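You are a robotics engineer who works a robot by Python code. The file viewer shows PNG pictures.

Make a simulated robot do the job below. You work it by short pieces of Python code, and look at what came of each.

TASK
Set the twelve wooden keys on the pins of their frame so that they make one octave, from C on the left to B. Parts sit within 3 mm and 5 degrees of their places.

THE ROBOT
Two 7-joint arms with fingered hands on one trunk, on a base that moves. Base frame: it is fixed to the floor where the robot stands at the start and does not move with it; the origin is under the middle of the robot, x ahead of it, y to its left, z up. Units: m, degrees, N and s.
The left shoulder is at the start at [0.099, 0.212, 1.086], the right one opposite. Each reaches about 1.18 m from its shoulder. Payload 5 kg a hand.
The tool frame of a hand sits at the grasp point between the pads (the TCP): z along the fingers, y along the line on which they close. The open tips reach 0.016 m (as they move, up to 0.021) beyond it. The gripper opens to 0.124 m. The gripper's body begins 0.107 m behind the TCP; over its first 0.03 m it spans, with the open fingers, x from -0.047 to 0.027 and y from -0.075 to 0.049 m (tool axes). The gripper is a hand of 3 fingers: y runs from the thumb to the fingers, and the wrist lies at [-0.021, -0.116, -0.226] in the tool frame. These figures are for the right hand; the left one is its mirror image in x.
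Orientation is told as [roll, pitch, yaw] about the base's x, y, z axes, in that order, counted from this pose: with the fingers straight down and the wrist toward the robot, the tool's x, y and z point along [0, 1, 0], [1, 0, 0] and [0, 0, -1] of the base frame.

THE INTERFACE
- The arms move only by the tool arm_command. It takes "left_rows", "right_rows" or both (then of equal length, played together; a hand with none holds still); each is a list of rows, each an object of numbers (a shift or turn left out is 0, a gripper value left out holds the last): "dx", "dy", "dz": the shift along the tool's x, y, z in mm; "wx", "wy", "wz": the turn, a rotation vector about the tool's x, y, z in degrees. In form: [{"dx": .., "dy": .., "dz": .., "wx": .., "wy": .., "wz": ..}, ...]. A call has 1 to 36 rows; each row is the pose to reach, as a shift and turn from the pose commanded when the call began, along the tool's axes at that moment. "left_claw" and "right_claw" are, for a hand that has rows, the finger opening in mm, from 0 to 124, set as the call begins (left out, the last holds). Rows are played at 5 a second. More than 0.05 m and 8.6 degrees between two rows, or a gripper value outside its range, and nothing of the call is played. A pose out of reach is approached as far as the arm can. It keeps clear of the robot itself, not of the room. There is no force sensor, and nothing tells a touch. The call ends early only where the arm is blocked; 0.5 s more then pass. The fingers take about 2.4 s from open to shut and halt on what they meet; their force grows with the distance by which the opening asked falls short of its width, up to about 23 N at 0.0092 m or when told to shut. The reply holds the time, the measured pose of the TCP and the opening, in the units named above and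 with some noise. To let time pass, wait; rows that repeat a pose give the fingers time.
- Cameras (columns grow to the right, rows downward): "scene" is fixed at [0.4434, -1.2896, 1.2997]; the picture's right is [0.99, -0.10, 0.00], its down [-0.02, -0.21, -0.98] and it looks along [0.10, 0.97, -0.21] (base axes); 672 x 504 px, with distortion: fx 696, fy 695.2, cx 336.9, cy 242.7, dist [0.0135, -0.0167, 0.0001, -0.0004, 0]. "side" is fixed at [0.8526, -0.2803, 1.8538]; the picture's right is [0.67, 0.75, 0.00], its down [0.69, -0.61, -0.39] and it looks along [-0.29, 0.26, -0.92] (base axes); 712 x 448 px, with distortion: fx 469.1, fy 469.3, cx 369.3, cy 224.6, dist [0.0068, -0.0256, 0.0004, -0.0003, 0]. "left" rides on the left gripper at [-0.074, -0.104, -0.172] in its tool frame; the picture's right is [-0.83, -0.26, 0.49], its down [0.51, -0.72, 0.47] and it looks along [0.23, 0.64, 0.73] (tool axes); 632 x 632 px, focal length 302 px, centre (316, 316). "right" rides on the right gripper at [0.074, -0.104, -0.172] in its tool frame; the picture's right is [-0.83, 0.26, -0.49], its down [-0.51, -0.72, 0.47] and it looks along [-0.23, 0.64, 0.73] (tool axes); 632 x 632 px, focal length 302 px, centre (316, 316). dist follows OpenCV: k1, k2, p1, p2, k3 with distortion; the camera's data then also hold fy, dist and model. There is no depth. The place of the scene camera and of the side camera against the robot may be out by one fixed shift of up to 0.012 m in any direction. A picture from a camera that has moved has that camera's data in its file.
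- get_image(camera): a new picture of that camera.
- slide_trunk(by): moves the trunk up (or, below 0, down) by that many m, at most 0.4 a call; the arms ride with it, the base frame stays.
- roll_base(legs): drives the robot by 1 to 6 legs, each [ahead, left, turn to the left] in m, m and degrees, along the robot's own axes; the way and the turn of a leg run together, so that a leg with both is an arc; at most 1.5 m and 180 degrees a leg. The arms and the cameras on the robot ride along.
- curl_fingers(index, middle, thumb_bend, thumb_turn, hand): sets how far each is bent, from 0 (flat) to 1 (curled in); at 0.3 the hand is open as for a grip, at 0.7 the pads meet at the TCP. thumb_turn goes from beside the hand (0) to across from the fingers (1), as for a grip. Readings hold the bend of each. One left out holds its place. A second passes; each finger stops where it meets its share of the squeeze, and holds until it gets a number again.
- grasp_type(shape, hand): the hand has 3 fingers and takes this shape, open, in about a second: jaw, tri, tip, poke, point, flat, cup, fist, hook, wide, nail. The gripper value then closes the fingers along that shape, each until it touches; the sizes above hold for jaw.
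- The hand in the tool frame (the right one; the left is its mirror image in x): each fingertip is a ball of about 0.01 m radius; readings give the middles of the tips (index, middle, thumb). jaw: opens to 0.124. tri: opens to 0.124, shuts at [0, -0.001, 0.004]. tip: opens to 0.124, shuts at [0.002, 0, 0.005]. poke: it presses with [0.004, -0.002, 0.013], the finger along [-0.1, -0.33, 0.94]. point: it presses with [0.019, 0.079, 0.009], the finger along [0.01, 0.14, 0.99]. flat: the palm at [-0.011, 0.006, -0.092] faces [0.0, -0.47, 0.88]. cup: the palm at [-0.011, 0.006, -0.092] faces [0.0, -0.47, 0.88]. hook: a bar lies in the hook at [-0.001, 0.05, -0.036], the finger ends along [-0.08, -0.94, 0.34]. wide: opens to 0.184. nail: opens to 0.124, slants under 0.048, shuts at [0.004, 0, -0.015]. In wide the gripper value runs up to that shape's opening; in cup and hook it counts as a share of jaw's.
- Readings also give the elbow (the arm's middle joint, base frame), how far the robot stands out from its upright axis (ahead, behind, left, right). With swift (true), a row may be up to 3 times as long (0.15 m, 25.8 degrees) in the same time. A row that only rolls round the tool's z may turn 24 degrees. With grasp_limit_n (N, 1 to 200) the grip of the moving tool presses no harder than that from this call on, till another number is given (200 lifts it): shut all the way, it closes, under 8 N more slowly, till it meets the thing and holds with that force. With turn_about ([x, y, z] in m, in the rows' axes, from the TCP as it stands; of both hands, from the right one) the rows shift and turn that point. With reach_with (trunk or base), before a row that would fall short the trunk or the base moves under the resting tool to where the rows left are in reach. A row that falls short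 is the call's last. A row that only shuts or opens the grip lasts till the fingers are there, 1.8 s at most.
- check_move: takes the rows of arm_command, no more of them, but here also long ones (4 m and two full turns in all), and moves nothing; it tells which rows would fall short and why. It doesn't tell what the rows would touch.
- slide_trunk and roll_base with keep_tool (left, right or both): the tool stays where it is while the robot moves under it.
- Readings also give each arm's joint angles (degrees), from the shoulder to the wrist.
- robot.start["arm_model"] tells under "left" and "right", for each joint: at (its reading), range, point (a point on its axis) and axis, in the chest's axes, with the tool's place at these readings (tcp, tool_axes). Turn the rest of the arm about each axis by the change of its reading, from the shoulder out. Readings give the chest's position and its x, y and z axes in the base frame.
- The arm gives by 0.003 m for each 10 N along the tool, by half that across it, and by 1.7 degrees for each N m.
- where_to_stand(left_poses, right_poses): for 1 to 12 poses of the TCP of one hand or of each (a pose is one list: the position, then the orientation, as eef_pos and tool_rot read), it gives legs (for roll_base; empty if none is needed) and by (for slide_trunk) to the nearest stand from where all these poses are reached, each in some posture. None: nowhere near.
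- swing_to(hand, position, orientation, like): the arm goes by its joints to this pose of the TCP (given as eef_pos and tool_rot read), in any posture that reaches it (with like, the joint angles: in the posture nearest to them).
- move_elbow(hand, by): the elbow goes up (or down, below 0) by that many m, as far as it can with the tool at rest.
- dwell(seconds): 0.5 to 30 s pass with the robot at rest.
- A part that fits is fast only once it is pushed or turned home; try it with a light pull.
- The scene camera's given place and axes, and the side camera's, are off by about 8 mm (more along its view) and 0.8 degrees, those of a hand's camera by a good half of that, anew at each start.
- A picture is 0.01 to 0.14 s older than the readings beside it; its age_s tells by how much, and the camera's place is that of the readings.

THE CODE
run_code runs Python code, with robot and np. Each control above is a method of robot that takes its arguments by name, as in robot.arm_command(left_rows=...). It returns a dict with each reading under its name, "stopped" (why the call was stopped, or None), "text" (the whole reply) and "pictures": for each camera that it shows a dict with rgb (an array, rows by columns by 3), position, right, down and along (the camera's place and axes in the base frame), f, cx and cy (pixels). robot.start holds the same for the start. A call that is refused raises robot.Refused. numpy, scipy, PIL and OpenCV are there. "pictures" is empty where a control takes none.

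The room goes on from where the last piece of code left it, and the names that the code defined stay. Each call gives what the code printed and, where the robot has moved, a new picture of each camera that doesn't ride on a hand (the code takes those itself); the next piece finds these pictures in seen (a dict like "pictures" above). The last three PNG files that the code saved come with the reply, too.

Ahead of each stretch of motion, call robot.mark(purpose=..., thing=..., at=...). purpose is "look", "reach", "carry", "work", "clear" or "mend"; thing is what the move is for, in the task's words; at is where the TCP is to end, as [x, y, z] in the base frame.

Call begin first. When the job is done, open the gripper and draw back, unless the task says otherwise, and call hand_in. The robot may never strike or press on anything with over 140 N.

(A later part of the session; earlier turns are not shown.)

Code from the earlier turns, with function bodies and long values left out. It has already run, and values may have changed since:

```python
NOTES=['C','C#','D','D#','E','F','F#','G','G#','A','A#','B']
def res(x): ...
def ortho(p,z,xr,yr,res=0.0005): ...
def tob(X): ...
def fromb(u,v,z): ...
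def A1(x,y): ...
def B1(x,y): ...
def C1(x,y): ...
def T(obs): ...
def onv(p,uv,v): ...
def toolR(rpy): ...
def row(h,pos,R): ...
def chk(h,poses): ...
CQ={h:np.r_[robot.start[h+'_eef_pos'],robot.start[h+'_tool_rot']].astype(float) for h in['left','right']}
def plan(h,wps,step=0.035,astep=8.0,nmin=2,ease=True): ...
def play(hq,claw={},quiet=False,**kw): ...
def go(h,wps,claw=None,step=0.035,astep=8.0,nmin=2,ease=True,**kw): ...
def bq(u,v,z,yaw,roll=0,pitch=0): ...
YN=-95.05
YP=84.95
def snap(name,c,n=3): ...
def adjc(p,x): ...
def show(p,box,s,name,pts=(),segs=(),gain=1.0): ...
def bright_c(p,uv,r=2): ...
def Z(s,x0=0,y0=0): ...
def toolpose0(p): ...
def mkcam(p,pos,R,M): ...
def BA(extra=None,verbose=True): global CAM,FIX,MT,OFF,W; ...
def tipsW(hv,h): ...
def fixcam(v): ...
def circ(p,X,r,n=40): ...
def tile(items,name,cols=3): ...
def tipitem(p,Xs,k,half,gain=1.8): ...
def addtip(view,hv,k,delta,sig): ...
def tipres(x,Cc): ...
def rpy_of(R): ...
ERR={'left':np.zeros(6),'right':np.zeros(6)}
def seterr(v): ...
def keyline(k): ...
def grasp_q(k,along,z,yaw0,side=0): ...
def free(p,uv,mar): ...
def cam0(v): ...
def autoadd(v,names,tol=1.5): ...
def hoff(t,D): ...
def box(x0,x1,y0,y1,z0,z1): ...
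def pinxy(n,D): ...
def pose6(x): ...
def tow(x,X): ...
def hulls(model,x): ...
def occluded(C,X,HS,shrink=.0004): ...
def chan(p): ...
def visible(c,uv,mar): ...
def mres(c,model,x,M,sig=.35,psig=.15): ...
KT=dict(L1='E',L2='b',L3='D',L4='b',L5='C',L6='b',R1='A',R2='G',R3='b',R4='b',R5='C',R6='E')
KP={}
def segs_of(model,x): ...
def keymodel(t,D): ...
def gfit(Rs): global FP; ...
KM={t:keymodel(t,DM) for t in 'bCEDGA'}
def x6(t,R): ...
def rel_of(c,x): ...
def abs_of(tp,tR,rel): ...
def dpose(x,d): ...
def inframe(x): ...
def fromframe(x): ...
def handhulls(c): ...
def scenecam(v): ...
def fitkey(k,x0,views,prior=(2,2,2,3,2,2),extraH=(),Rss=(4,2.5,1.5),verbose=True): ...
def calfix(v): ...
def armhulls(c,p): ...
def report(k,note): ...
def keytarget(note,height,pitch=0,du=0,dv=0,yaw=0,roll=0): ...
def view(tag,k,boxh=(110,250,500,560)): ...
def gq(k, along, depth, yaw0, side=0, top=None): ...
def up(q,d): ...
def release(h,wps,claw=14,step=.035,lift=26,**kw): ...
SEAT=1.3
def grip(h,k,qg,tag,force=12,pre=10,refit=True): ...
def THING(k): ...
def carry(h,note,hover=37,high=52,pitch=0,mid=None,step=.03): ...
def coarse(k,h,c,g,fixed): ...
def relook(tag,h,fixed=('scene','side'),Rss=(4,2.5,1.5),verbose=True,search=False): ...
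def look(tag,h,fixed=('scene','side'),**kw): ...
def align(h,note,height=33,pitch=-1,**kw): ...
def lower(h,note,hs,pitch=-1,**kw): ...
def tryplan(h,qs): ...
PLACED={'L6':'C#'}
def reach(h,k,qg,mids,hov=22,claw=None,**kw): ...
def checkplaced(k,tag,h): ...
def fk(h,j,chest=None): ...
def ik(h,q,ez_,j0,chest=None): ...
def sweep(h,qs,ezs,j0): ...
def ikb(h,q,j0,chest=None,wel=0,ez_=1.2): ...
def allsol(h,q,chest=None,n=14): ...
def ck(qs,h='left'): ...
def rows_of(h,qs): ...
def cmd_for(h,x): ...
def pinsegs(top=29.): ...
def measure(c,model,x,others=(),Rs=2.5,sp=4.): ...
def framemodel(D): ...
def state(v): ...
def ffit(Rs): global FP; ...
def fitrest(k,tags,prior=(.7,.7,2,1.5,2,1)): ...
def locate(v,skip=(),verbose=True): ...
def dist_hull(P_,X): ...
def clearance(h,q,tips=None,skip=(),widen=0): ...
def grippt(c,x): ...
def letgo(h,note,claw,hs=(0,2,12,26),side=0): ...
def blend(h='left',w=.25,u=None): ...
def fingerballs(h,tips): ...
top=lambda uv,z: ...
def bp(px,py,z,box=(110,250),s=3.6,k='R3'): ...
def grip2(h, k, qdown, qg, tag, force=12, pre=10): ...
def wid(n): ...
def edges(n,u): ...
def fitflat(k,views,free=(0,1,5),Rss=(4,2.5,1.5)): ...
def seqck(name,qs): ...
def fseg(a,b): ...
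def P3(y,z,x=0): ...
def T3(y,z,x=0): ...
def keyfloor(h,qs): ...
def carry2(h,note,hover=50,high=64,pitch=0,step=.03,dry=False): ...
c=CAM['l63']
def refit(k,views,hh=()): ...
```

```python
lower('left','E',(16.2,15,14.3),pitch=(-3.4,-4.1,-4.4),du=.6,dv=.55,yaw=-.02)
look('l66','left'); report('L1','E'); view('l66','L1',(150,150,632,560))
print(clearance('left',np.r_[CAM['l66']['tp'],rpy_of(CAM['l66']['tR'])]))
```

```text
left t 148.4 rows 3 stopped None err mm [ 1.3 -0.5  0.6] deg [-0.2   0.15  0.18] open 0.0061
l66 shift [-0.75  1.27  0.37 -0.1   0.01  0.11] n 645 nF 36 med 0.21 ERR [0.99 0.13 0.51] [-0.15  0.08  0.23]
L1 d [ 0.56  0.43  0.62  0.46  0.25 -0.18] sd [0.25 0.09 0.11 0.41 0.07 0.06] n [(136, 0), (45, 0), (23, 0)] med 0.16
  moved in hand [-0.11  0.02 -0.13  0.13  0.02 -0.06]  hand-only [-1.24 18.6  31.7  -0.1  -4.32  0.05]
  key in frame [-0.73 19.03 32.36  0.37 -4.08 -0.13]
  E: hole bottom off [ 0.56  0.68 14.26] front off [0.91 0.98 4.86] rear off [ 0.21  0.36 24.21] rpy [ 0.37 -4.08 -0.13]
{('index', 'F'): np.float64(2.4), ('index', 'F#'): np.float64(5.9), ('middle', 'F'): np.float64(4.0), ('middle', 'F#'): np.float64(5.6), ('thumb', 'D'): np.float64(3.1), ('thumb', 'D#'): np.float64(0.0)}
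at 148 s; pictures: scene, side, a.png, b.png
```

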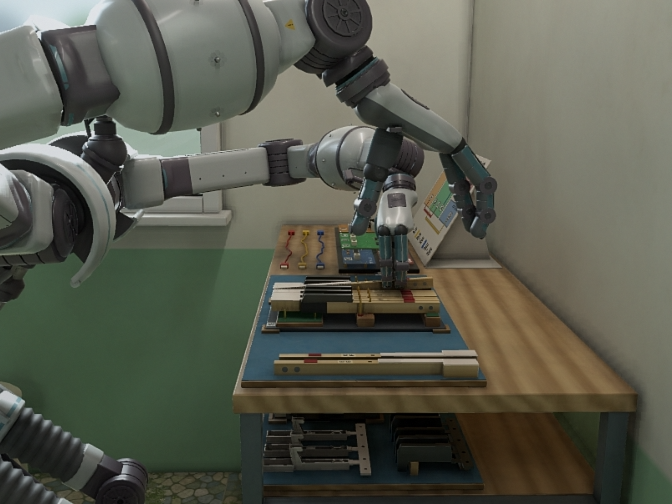

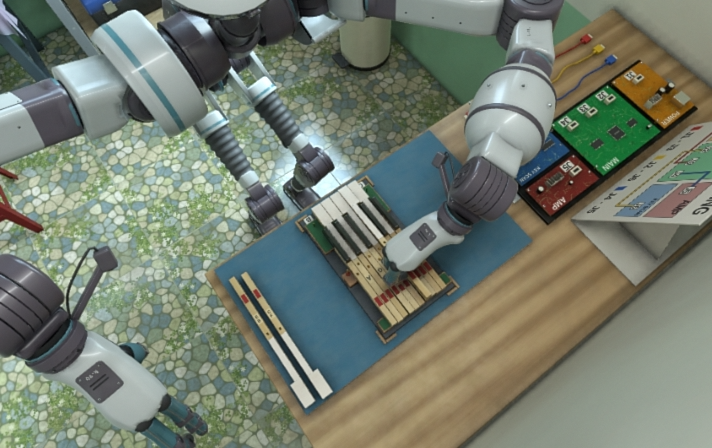

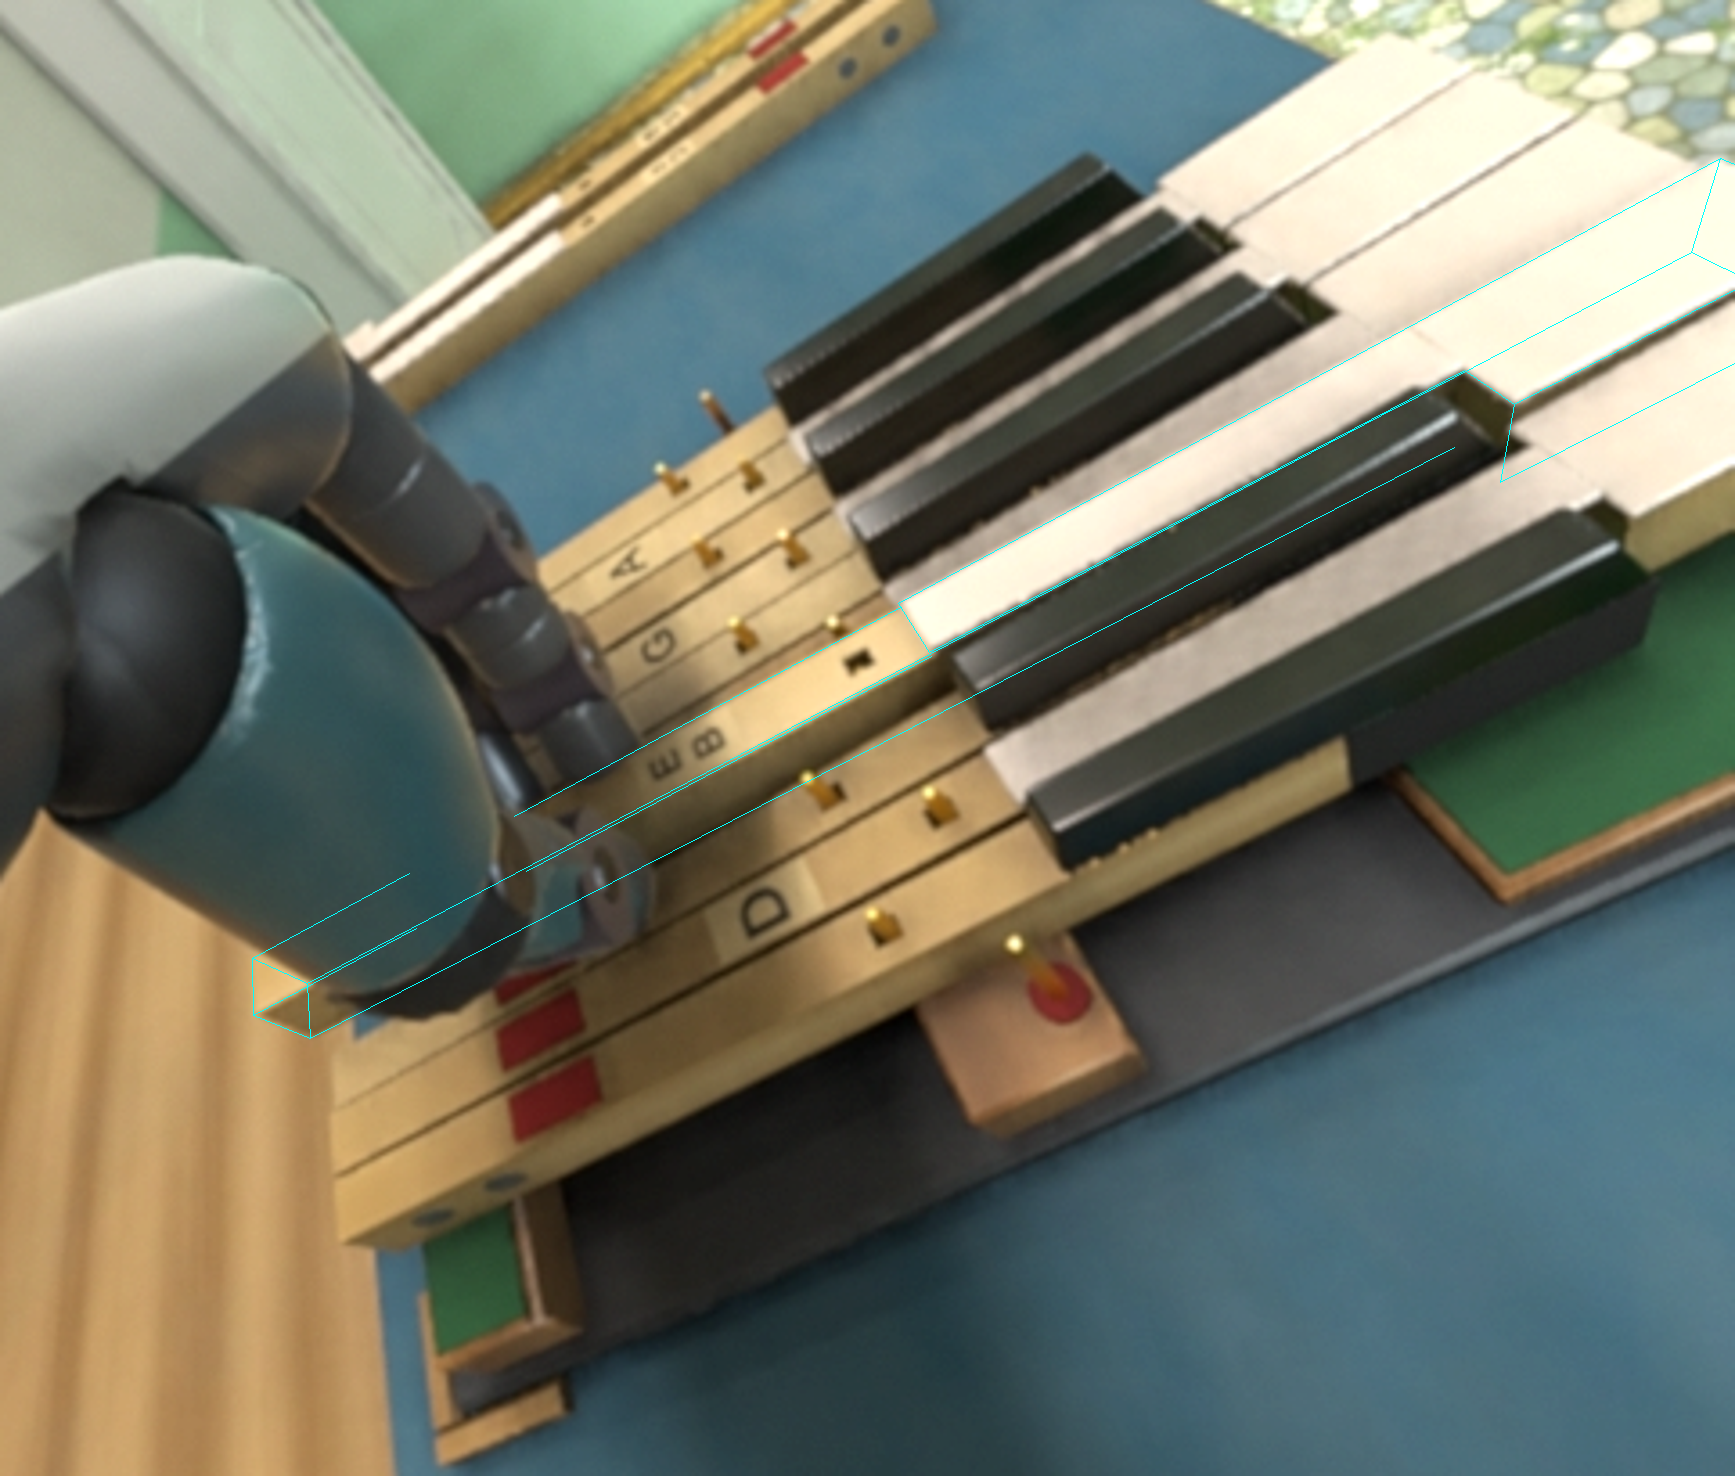

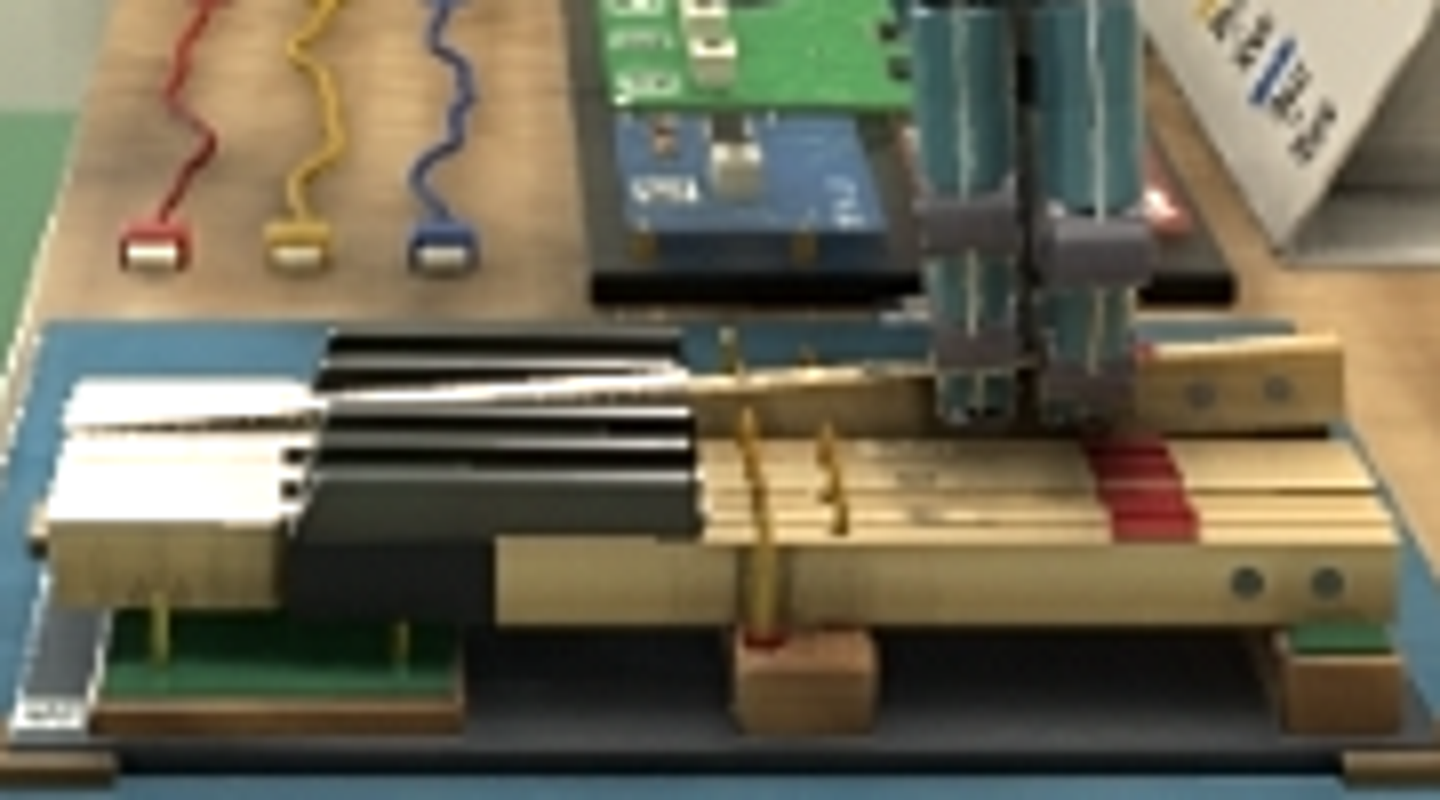

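```python
letgo('left','E',17,hs=(0,.3,2,12,24),side=0)
look('l67','left')
for x0 in (keytarget('E',5,1.5),keytarget('E',SEAT)):
    KP['L1']=x0; fitrest('L1',['l67'])
view('l67','L1',(150,150,632,560))
cd=scenecam('l67side')
sg=[(fromb(-200,v_,893.4),fromb(200,v_,893.4)) for v_ in (-300,-310,-320)]+segs_of(KM['E'],KP['R6'])
show(cd,(190,240,380,430),7,'c.png',segs=sg,gain=1.3)
```

```text
left t 150.8 rows 5 stopped None err mm [0.3 1.1 1.4] deg [-0.3   0.15  0.18] open 0.0175
l67 shift [ 0.    0.45  0.3  -0.16 -0.    0.07] n 621 nF 36 med 0.19 ERR [0.46 0.96 1.65] [-0.21  0.    0.2 ]
L1 d [-0.23  0.72 -0.7  -3.12 -0.67 -0.45] sd [0.22 0.13 0.19 0.93 0.1  0.08] n [(107, 0), (30, 0), (24, 0)] med 0.52
  E: hole bottom off [-0.04 -0.26  4.33] front off [0.01 0.73 5.95] rear off [-0.06 -1.33  2.32] rpy [-3.13  0.82 -0.43]
L1 d [ 0.24 -0.1  -0.16  0.   -0.19  0.09] sd [0.22 0.65 0.31 1.35 0.15 0.35] n [(9, 0), (12, 1), (8, 0)] med 0.22
  E: hole bottom off [ 0.3  -0.1   1.14] front off [ 0.29 -0.31  0.7 ] rear off [0.3  0.12 1.6 ] rpy [ 0.   -0.19  0.09]
at 151 s; pictures: scene, side, a.png, b.png, c.png
```

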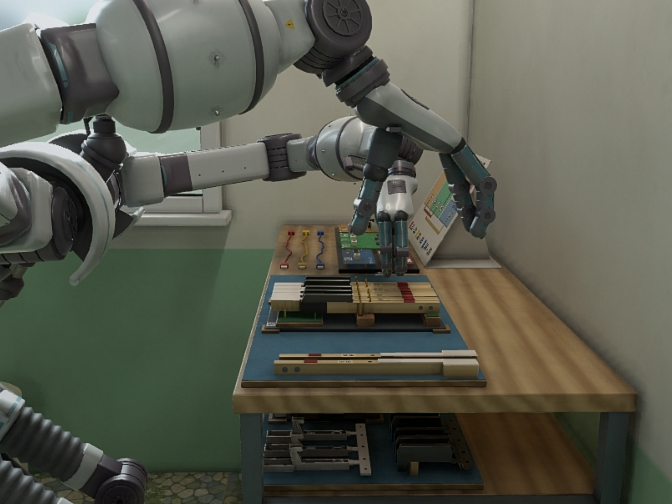

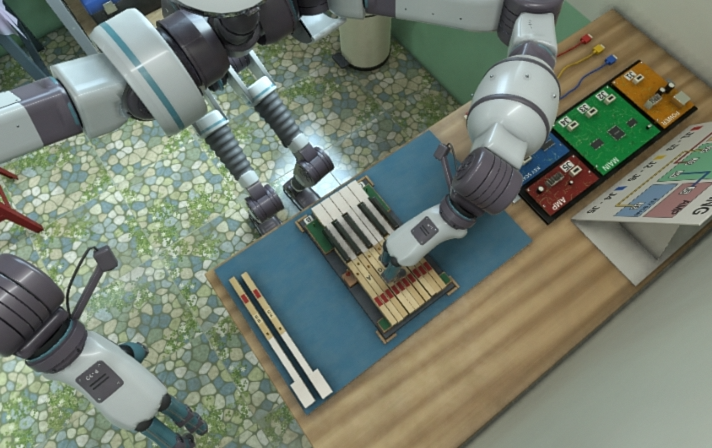

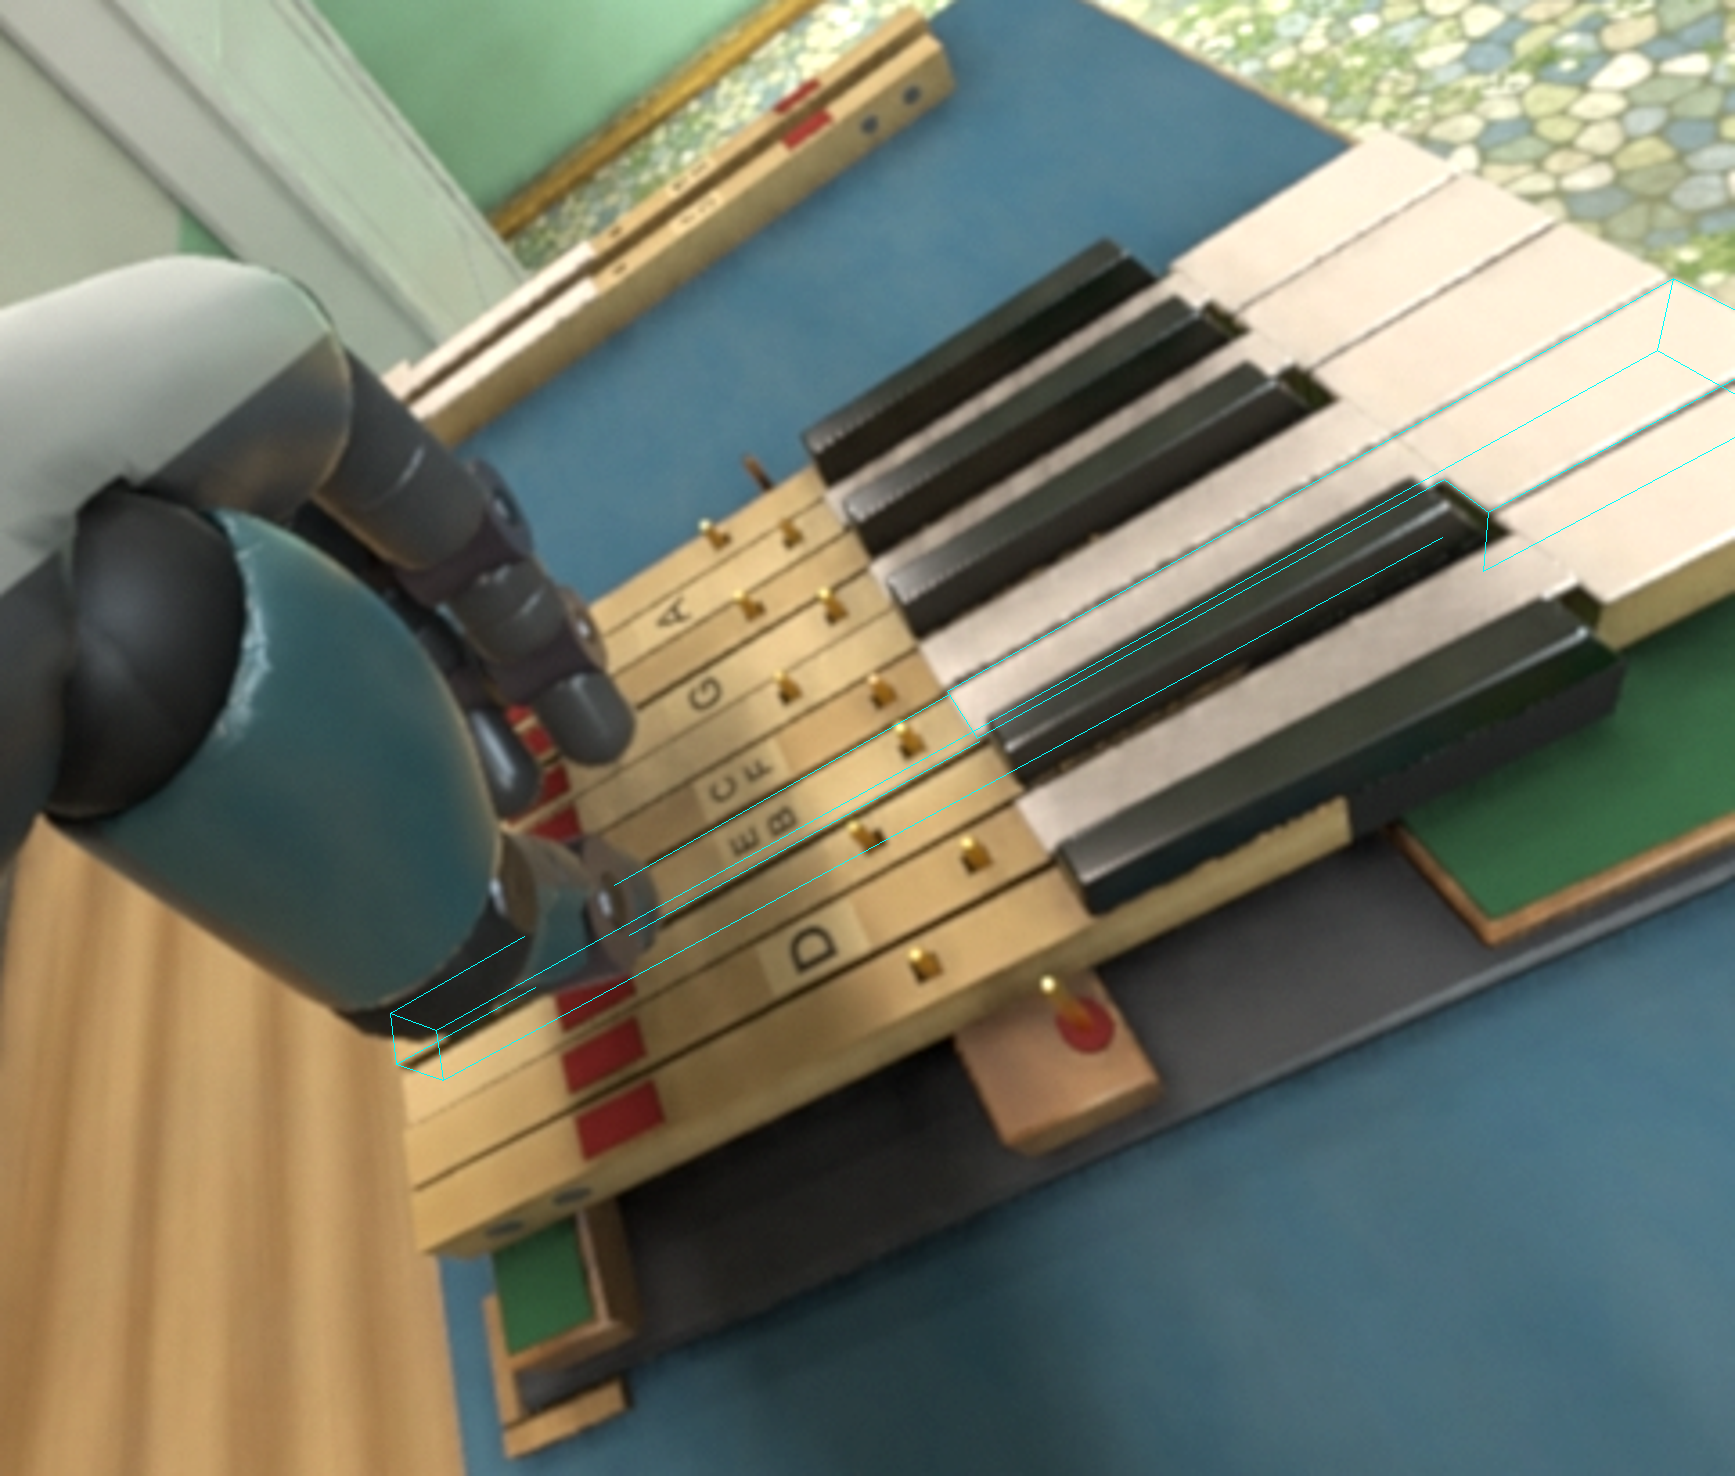

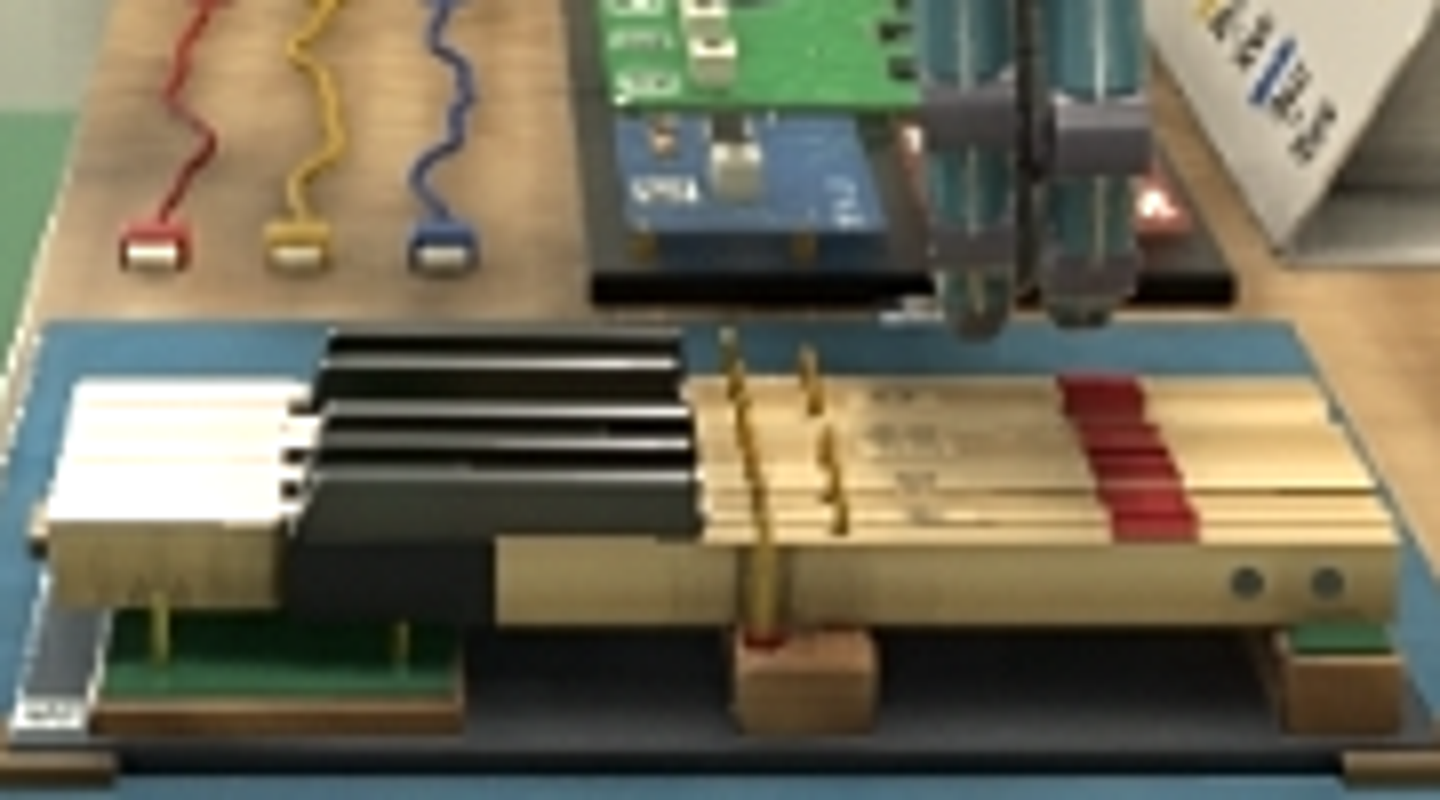

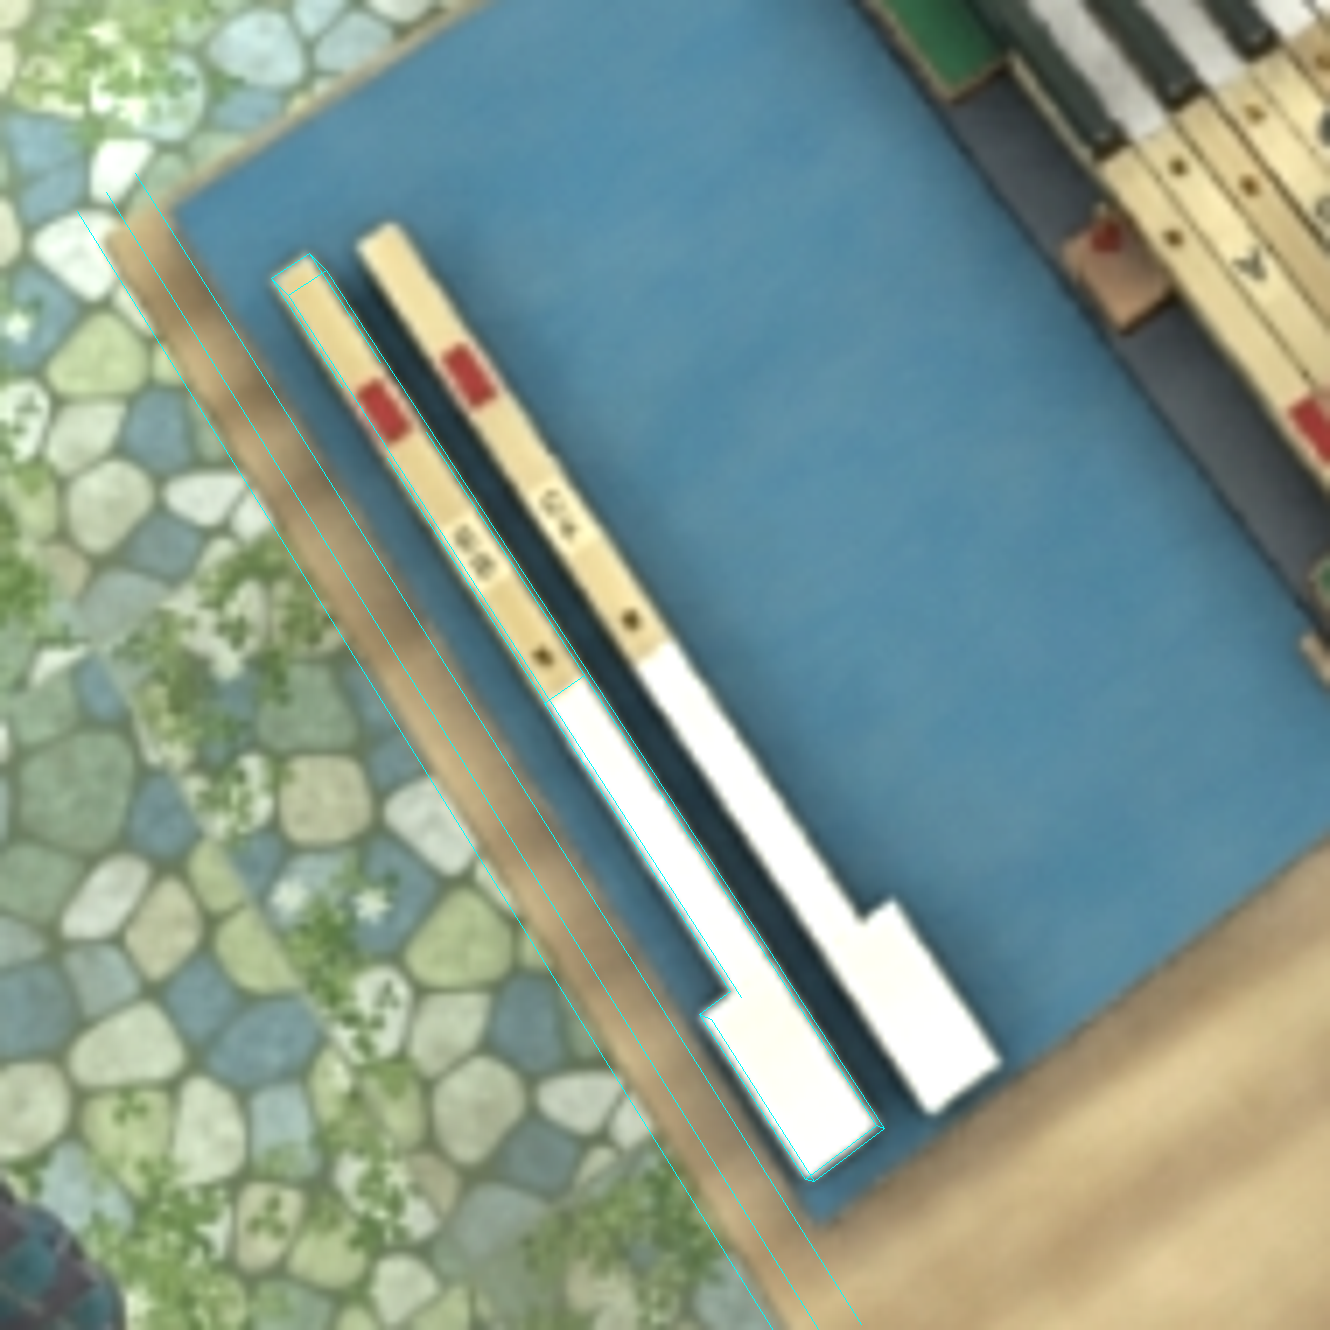

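```python
blend(w=0,u=-59)
qe=gq('R6',62,-9.0,YN,8.9); print(tob(qe[:3]),qe[5])
u0,v0,z0=tob(CQ['left'][:3])[0]
wp=[bq(u0-25,v0-70,z0+2,YN),bq(-45,-215,968,YN)]
seq=wp+[up(qe,14),qe,gq('R6',62,4,YN,1),up(qe,75),bq(0,-170,1005,-5),bq(62,-75,1000,YP),bq(62,-75,950,YP)]
t_=ck(seq); print(t_)
if 'every row' in t_:
    robot.mark(purpose='reach',thing=THING('R6'),at=gq('R6',62,3.9,YN,1)[:3].tolist())
    go('left',wp+[up(qe,13)-ERR['left']],claw=22,step=.04)
    look('l68','left')
    for k in ('R5','R6'): KP[k]=fitflat(k,[CAM['l68']])
    show(CAM['l68'],(60,230,560,600),3.4,'a.png',segs=segs_of(KM['C'],KP['R5'])+segs_of(KM['E'],KP['R6']),gain=1.4)
    for d in (-11,-10,-9,-8,-6,-3,0,3.9):
        out=[]
        for s_ in (-3,0,3,7,8,9,10):
            cl=clearance('left',gq('R6',62,d,YN,s_)); out.append((cl.get(('thumb','R5'),9),cl.get(('thumb','R6'),9),min(cl.get(('index','R6'),9),cl.get(('middle','R6'),9))))
        print(d,' | '.join('%4.1f %4.1f %4.1f'%o for o in out))
```

```text
[[ -58.8117 -283.674   925.0732]] -94.87663612830413
every row is in reach
left t 153.2 rows 10 stopped None err mm [ 2.8 -1.3 -0.9] deg [-0.17 -0.2   0.13] open 0.0211
  tips [[-0.0086, 0.0196, 0.0054], [0.0157, 0.0209, 0.0044], [-0.0005, -0.022, 0.0038]] joints [134.6, 5.8, -92.8, 100.4, 99.6, -49.6, -1.0] elbow [0.5673, 0.2229, 1.184]
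l68 shift [ 0.8   0.3   0.68  0.   -0.02 -0.02] n 311 nF 0 med 0.13 ERR [ 2.64 -1.19 -0.85] [-0.1  -0.11  0.06]
R5 flat d [ 0.09 -0.05 -0.01] n [257] med 0.22
R6 flat d [-0.12  0.09  0.04] n [187] med 0.17
-11 -1.1  9.0  5.3 | -1.1  9.0  9.0 | -1.1  9.0  9.0 |  0.5  4.0  9.0 |  1.5  3.4  9.0 |  1.7  2.9  9.0 |  2.0  2.4  9.0
-10 -1.2  9.0  4.6 | -1.2  9.0  9.0 | -1.2  6.0  9.0 |  0.5  3.2  9.0 |  0.7  2.6  9.0 |  0.7  2.0  9.0 |  1.2  1.5  9.0
-9 -1.2  9.0  4.0 | -1.2  9.0  9.0 | -1.2  5.3  9.0 | -0.3  2.4  9.0 | -0.3  1.8  9.0 | -0.2  1.2  9.0 |  0.5  0.7  9.0
-8 -1.8  9.0  3.4 | -1.8  9.0  5.9 | -1.8  4.7  9.0 | -1.2  1.7  9.0 | -1.2  1.0  9.0 | -0.8  0.4  9.0 |  0.2 -0.2  9.0
-6 -3.8  9.0  2.3 | -3.8  9.0  5.1 | -3.8  3.7  9.0 | -2.8  0.3  9.0 | -2.2 -0.4  9.0 | -1.6 -1.2  9.0 | -0.9 -1.8  9.0
-3 -6.8  9.0  1.3 | -6.8  5.4  4.3 | -6.8  2.5  9.0 | -5.1 -1.2  9.0 | -4.4 -2.1  9.0 | -3.5 -3.0  9.0 | -2.7 -3.9  9.0
0 -9.8  9.0  1.1 | -9.8  5.0  4.1 | -9.8  2.0  9.0 | -6.5 -2.0  9.0 | -5.6 -3.0  9.0 | -4.6 -3.9  9.0 | -3.6 -4.9  9.0
3.9 -10.5  9.0  1.1 | -10.5  5.0  4.1 | -10.5  2.0  9.0 | -7.9 -2.0  9.0 | -7.0 -3.0  9.0 | -6.1 -4.0  9.0 | -5.1 -5.0  9.0
at 153 s; pictures: scene, side, a.png
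```

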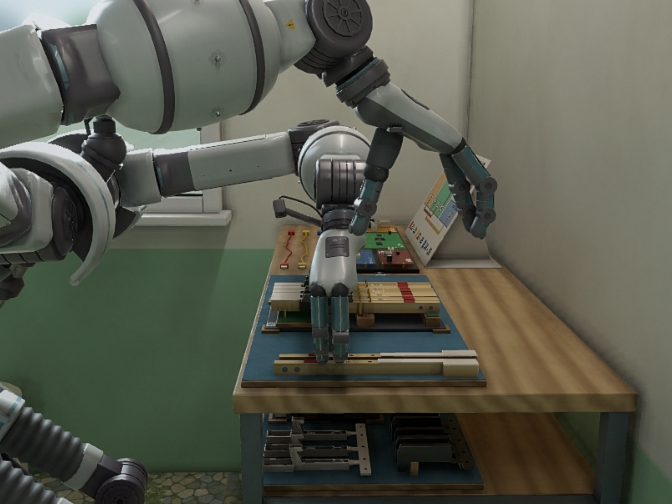

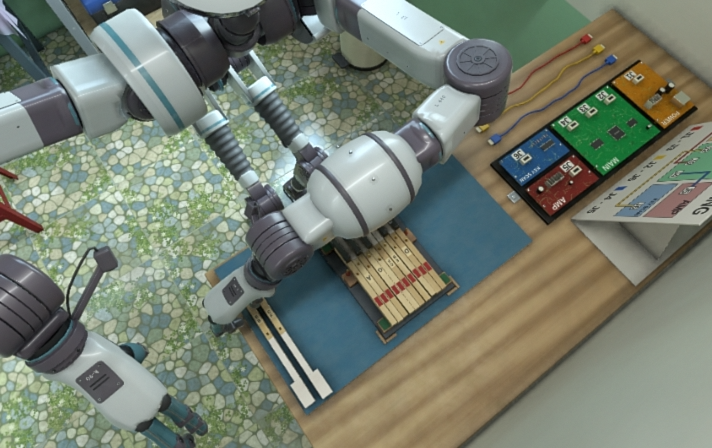

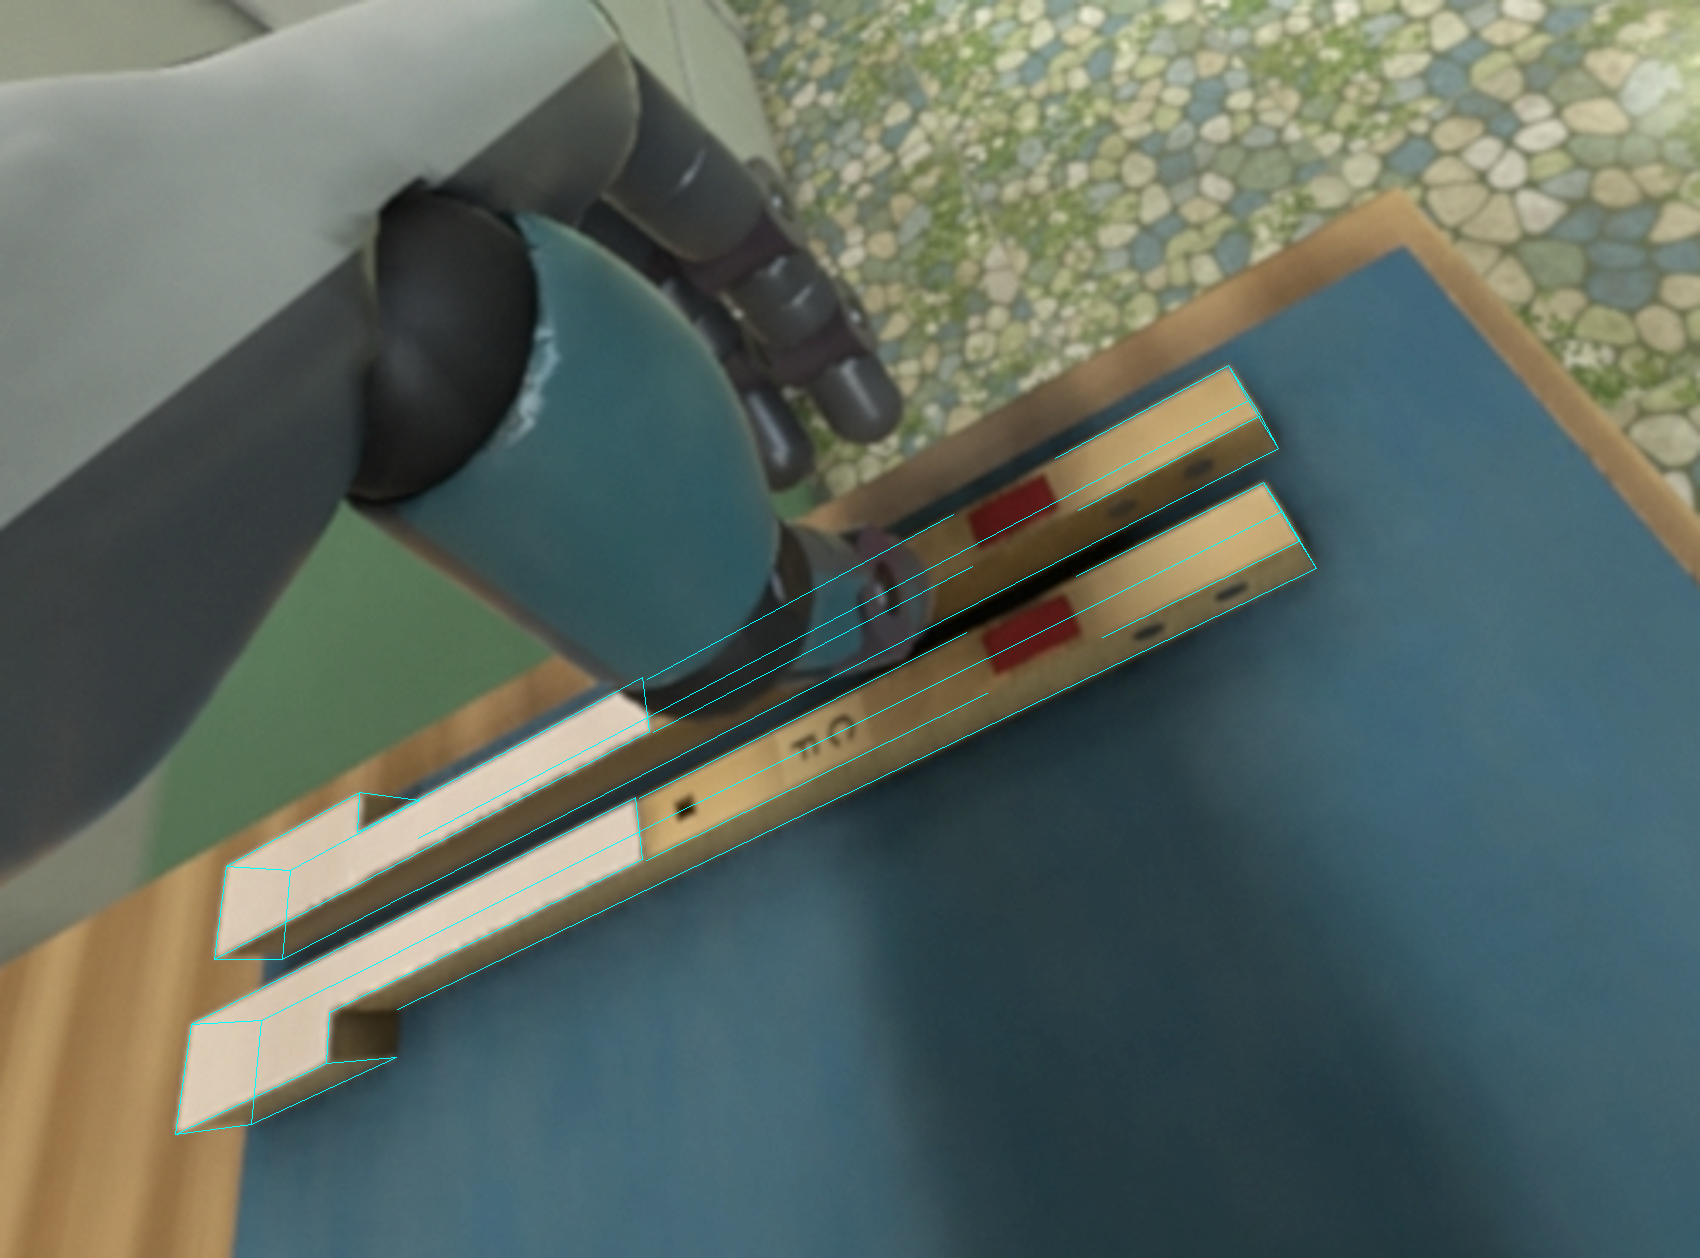

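```python
E0=ERR['left'].copy(); E0[2]=-.0005; E0[0]=.0022
K6=KP['R6'].copy(); K5=KP['R5'].copy()
robot.mark(purpose='work',thing='white key C/F, eased aside to make room for the thumb',at=gq('R6',62,-8.3,YN,-3)[:3].tolist())
rows=[gq('R6',62,d,YN,s_)-E0 for d,s_ in ((-14,9.8),(-9.3,9.9),(-8.4,9.0),(-8.3,6.8),(-8.3,4.5))]
play({'left':rows})
snap('l69','left',2)['name']='l69'; c=locate('l69',skip=['R5'])
best=[]
for dv_,ro in ((2,0),(4,0),(4,-10),(4,10)):
    x=fitkey('R5',dpose(K5,np.array([0,-dv_,0,ro,0,-1.0 if ro==0 else 0])),[c],prior=(1,3,1,8,.2,2),Rss=(6,4,2.5,1.5)); best.append((len(fitkey.MS[0][0]),x))
x5=max(best,key=lambda t:t[0])[1]; print(tob(x5[:3]/1000).round(1),x5[3:].round(2)); print(grippt(c,K6).round(2))
show(c,(60,230,560,600),3.4,'a.png',segs=segs_of(KM['C'],x5)+segs_of(KM['E'],K6),gain=1.4)
```

```text
left t 154.5 rows 5 stopped None err mm [ 2.1 -0.9  0.2] deg [-0.3  -0.21 -0.01] open 0.0221
  tips [[-0.0086, 0.0196, 0.0054], [0.0157, 0.0209, 0.0044], [-0.0003, -0.0214, 0.0023]] joints [133.8, 6.3, -93.3, 101.1, 98.6, -49.1, -0.9] elbow [0.57, 0.2289, 1.1765]
l69 shift [ 0.3  -0.28  0.32 -0.   -0.   -0.01] n 125 nF 0 med 0.12 ERR [ 2.4  -1.03  0.36] [-0.21 -0.12 -0.05]
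R5 d [ 0.23  0.13  0.01 -0.16 -0.01  0.44] sd [0.18 0.12 0.29 0.29 0.1  0.04] n [(248, 2)] med 0.21
R5 d [ 0.2   2.13  0.01 -0.16 -0.01  0.44] sd [0.18 0.12 0.29 0.29 0.1  0.04] n [(248, 2)] med 0.21
R5 d [ 0.24  2.09  0.38  9.83  0.04 -0.56] sd [0.19 0.18 0.28 0.29 0.1  0.05] n [(248, 2)] med 0.22
R5 d [  0.24   2.09  -0.35 -10.16  -0.05  -0.55] sd [0.18 0.07 0.31 0.29 0.1  0.04] n [(248, 2)] med 0.23
[[   9.  -247.3  911.6]] [ -0.16  -0.01 174.67]
[61.82  4.32  9.16]
at 155 s; pictures: scene, side, a.png
```

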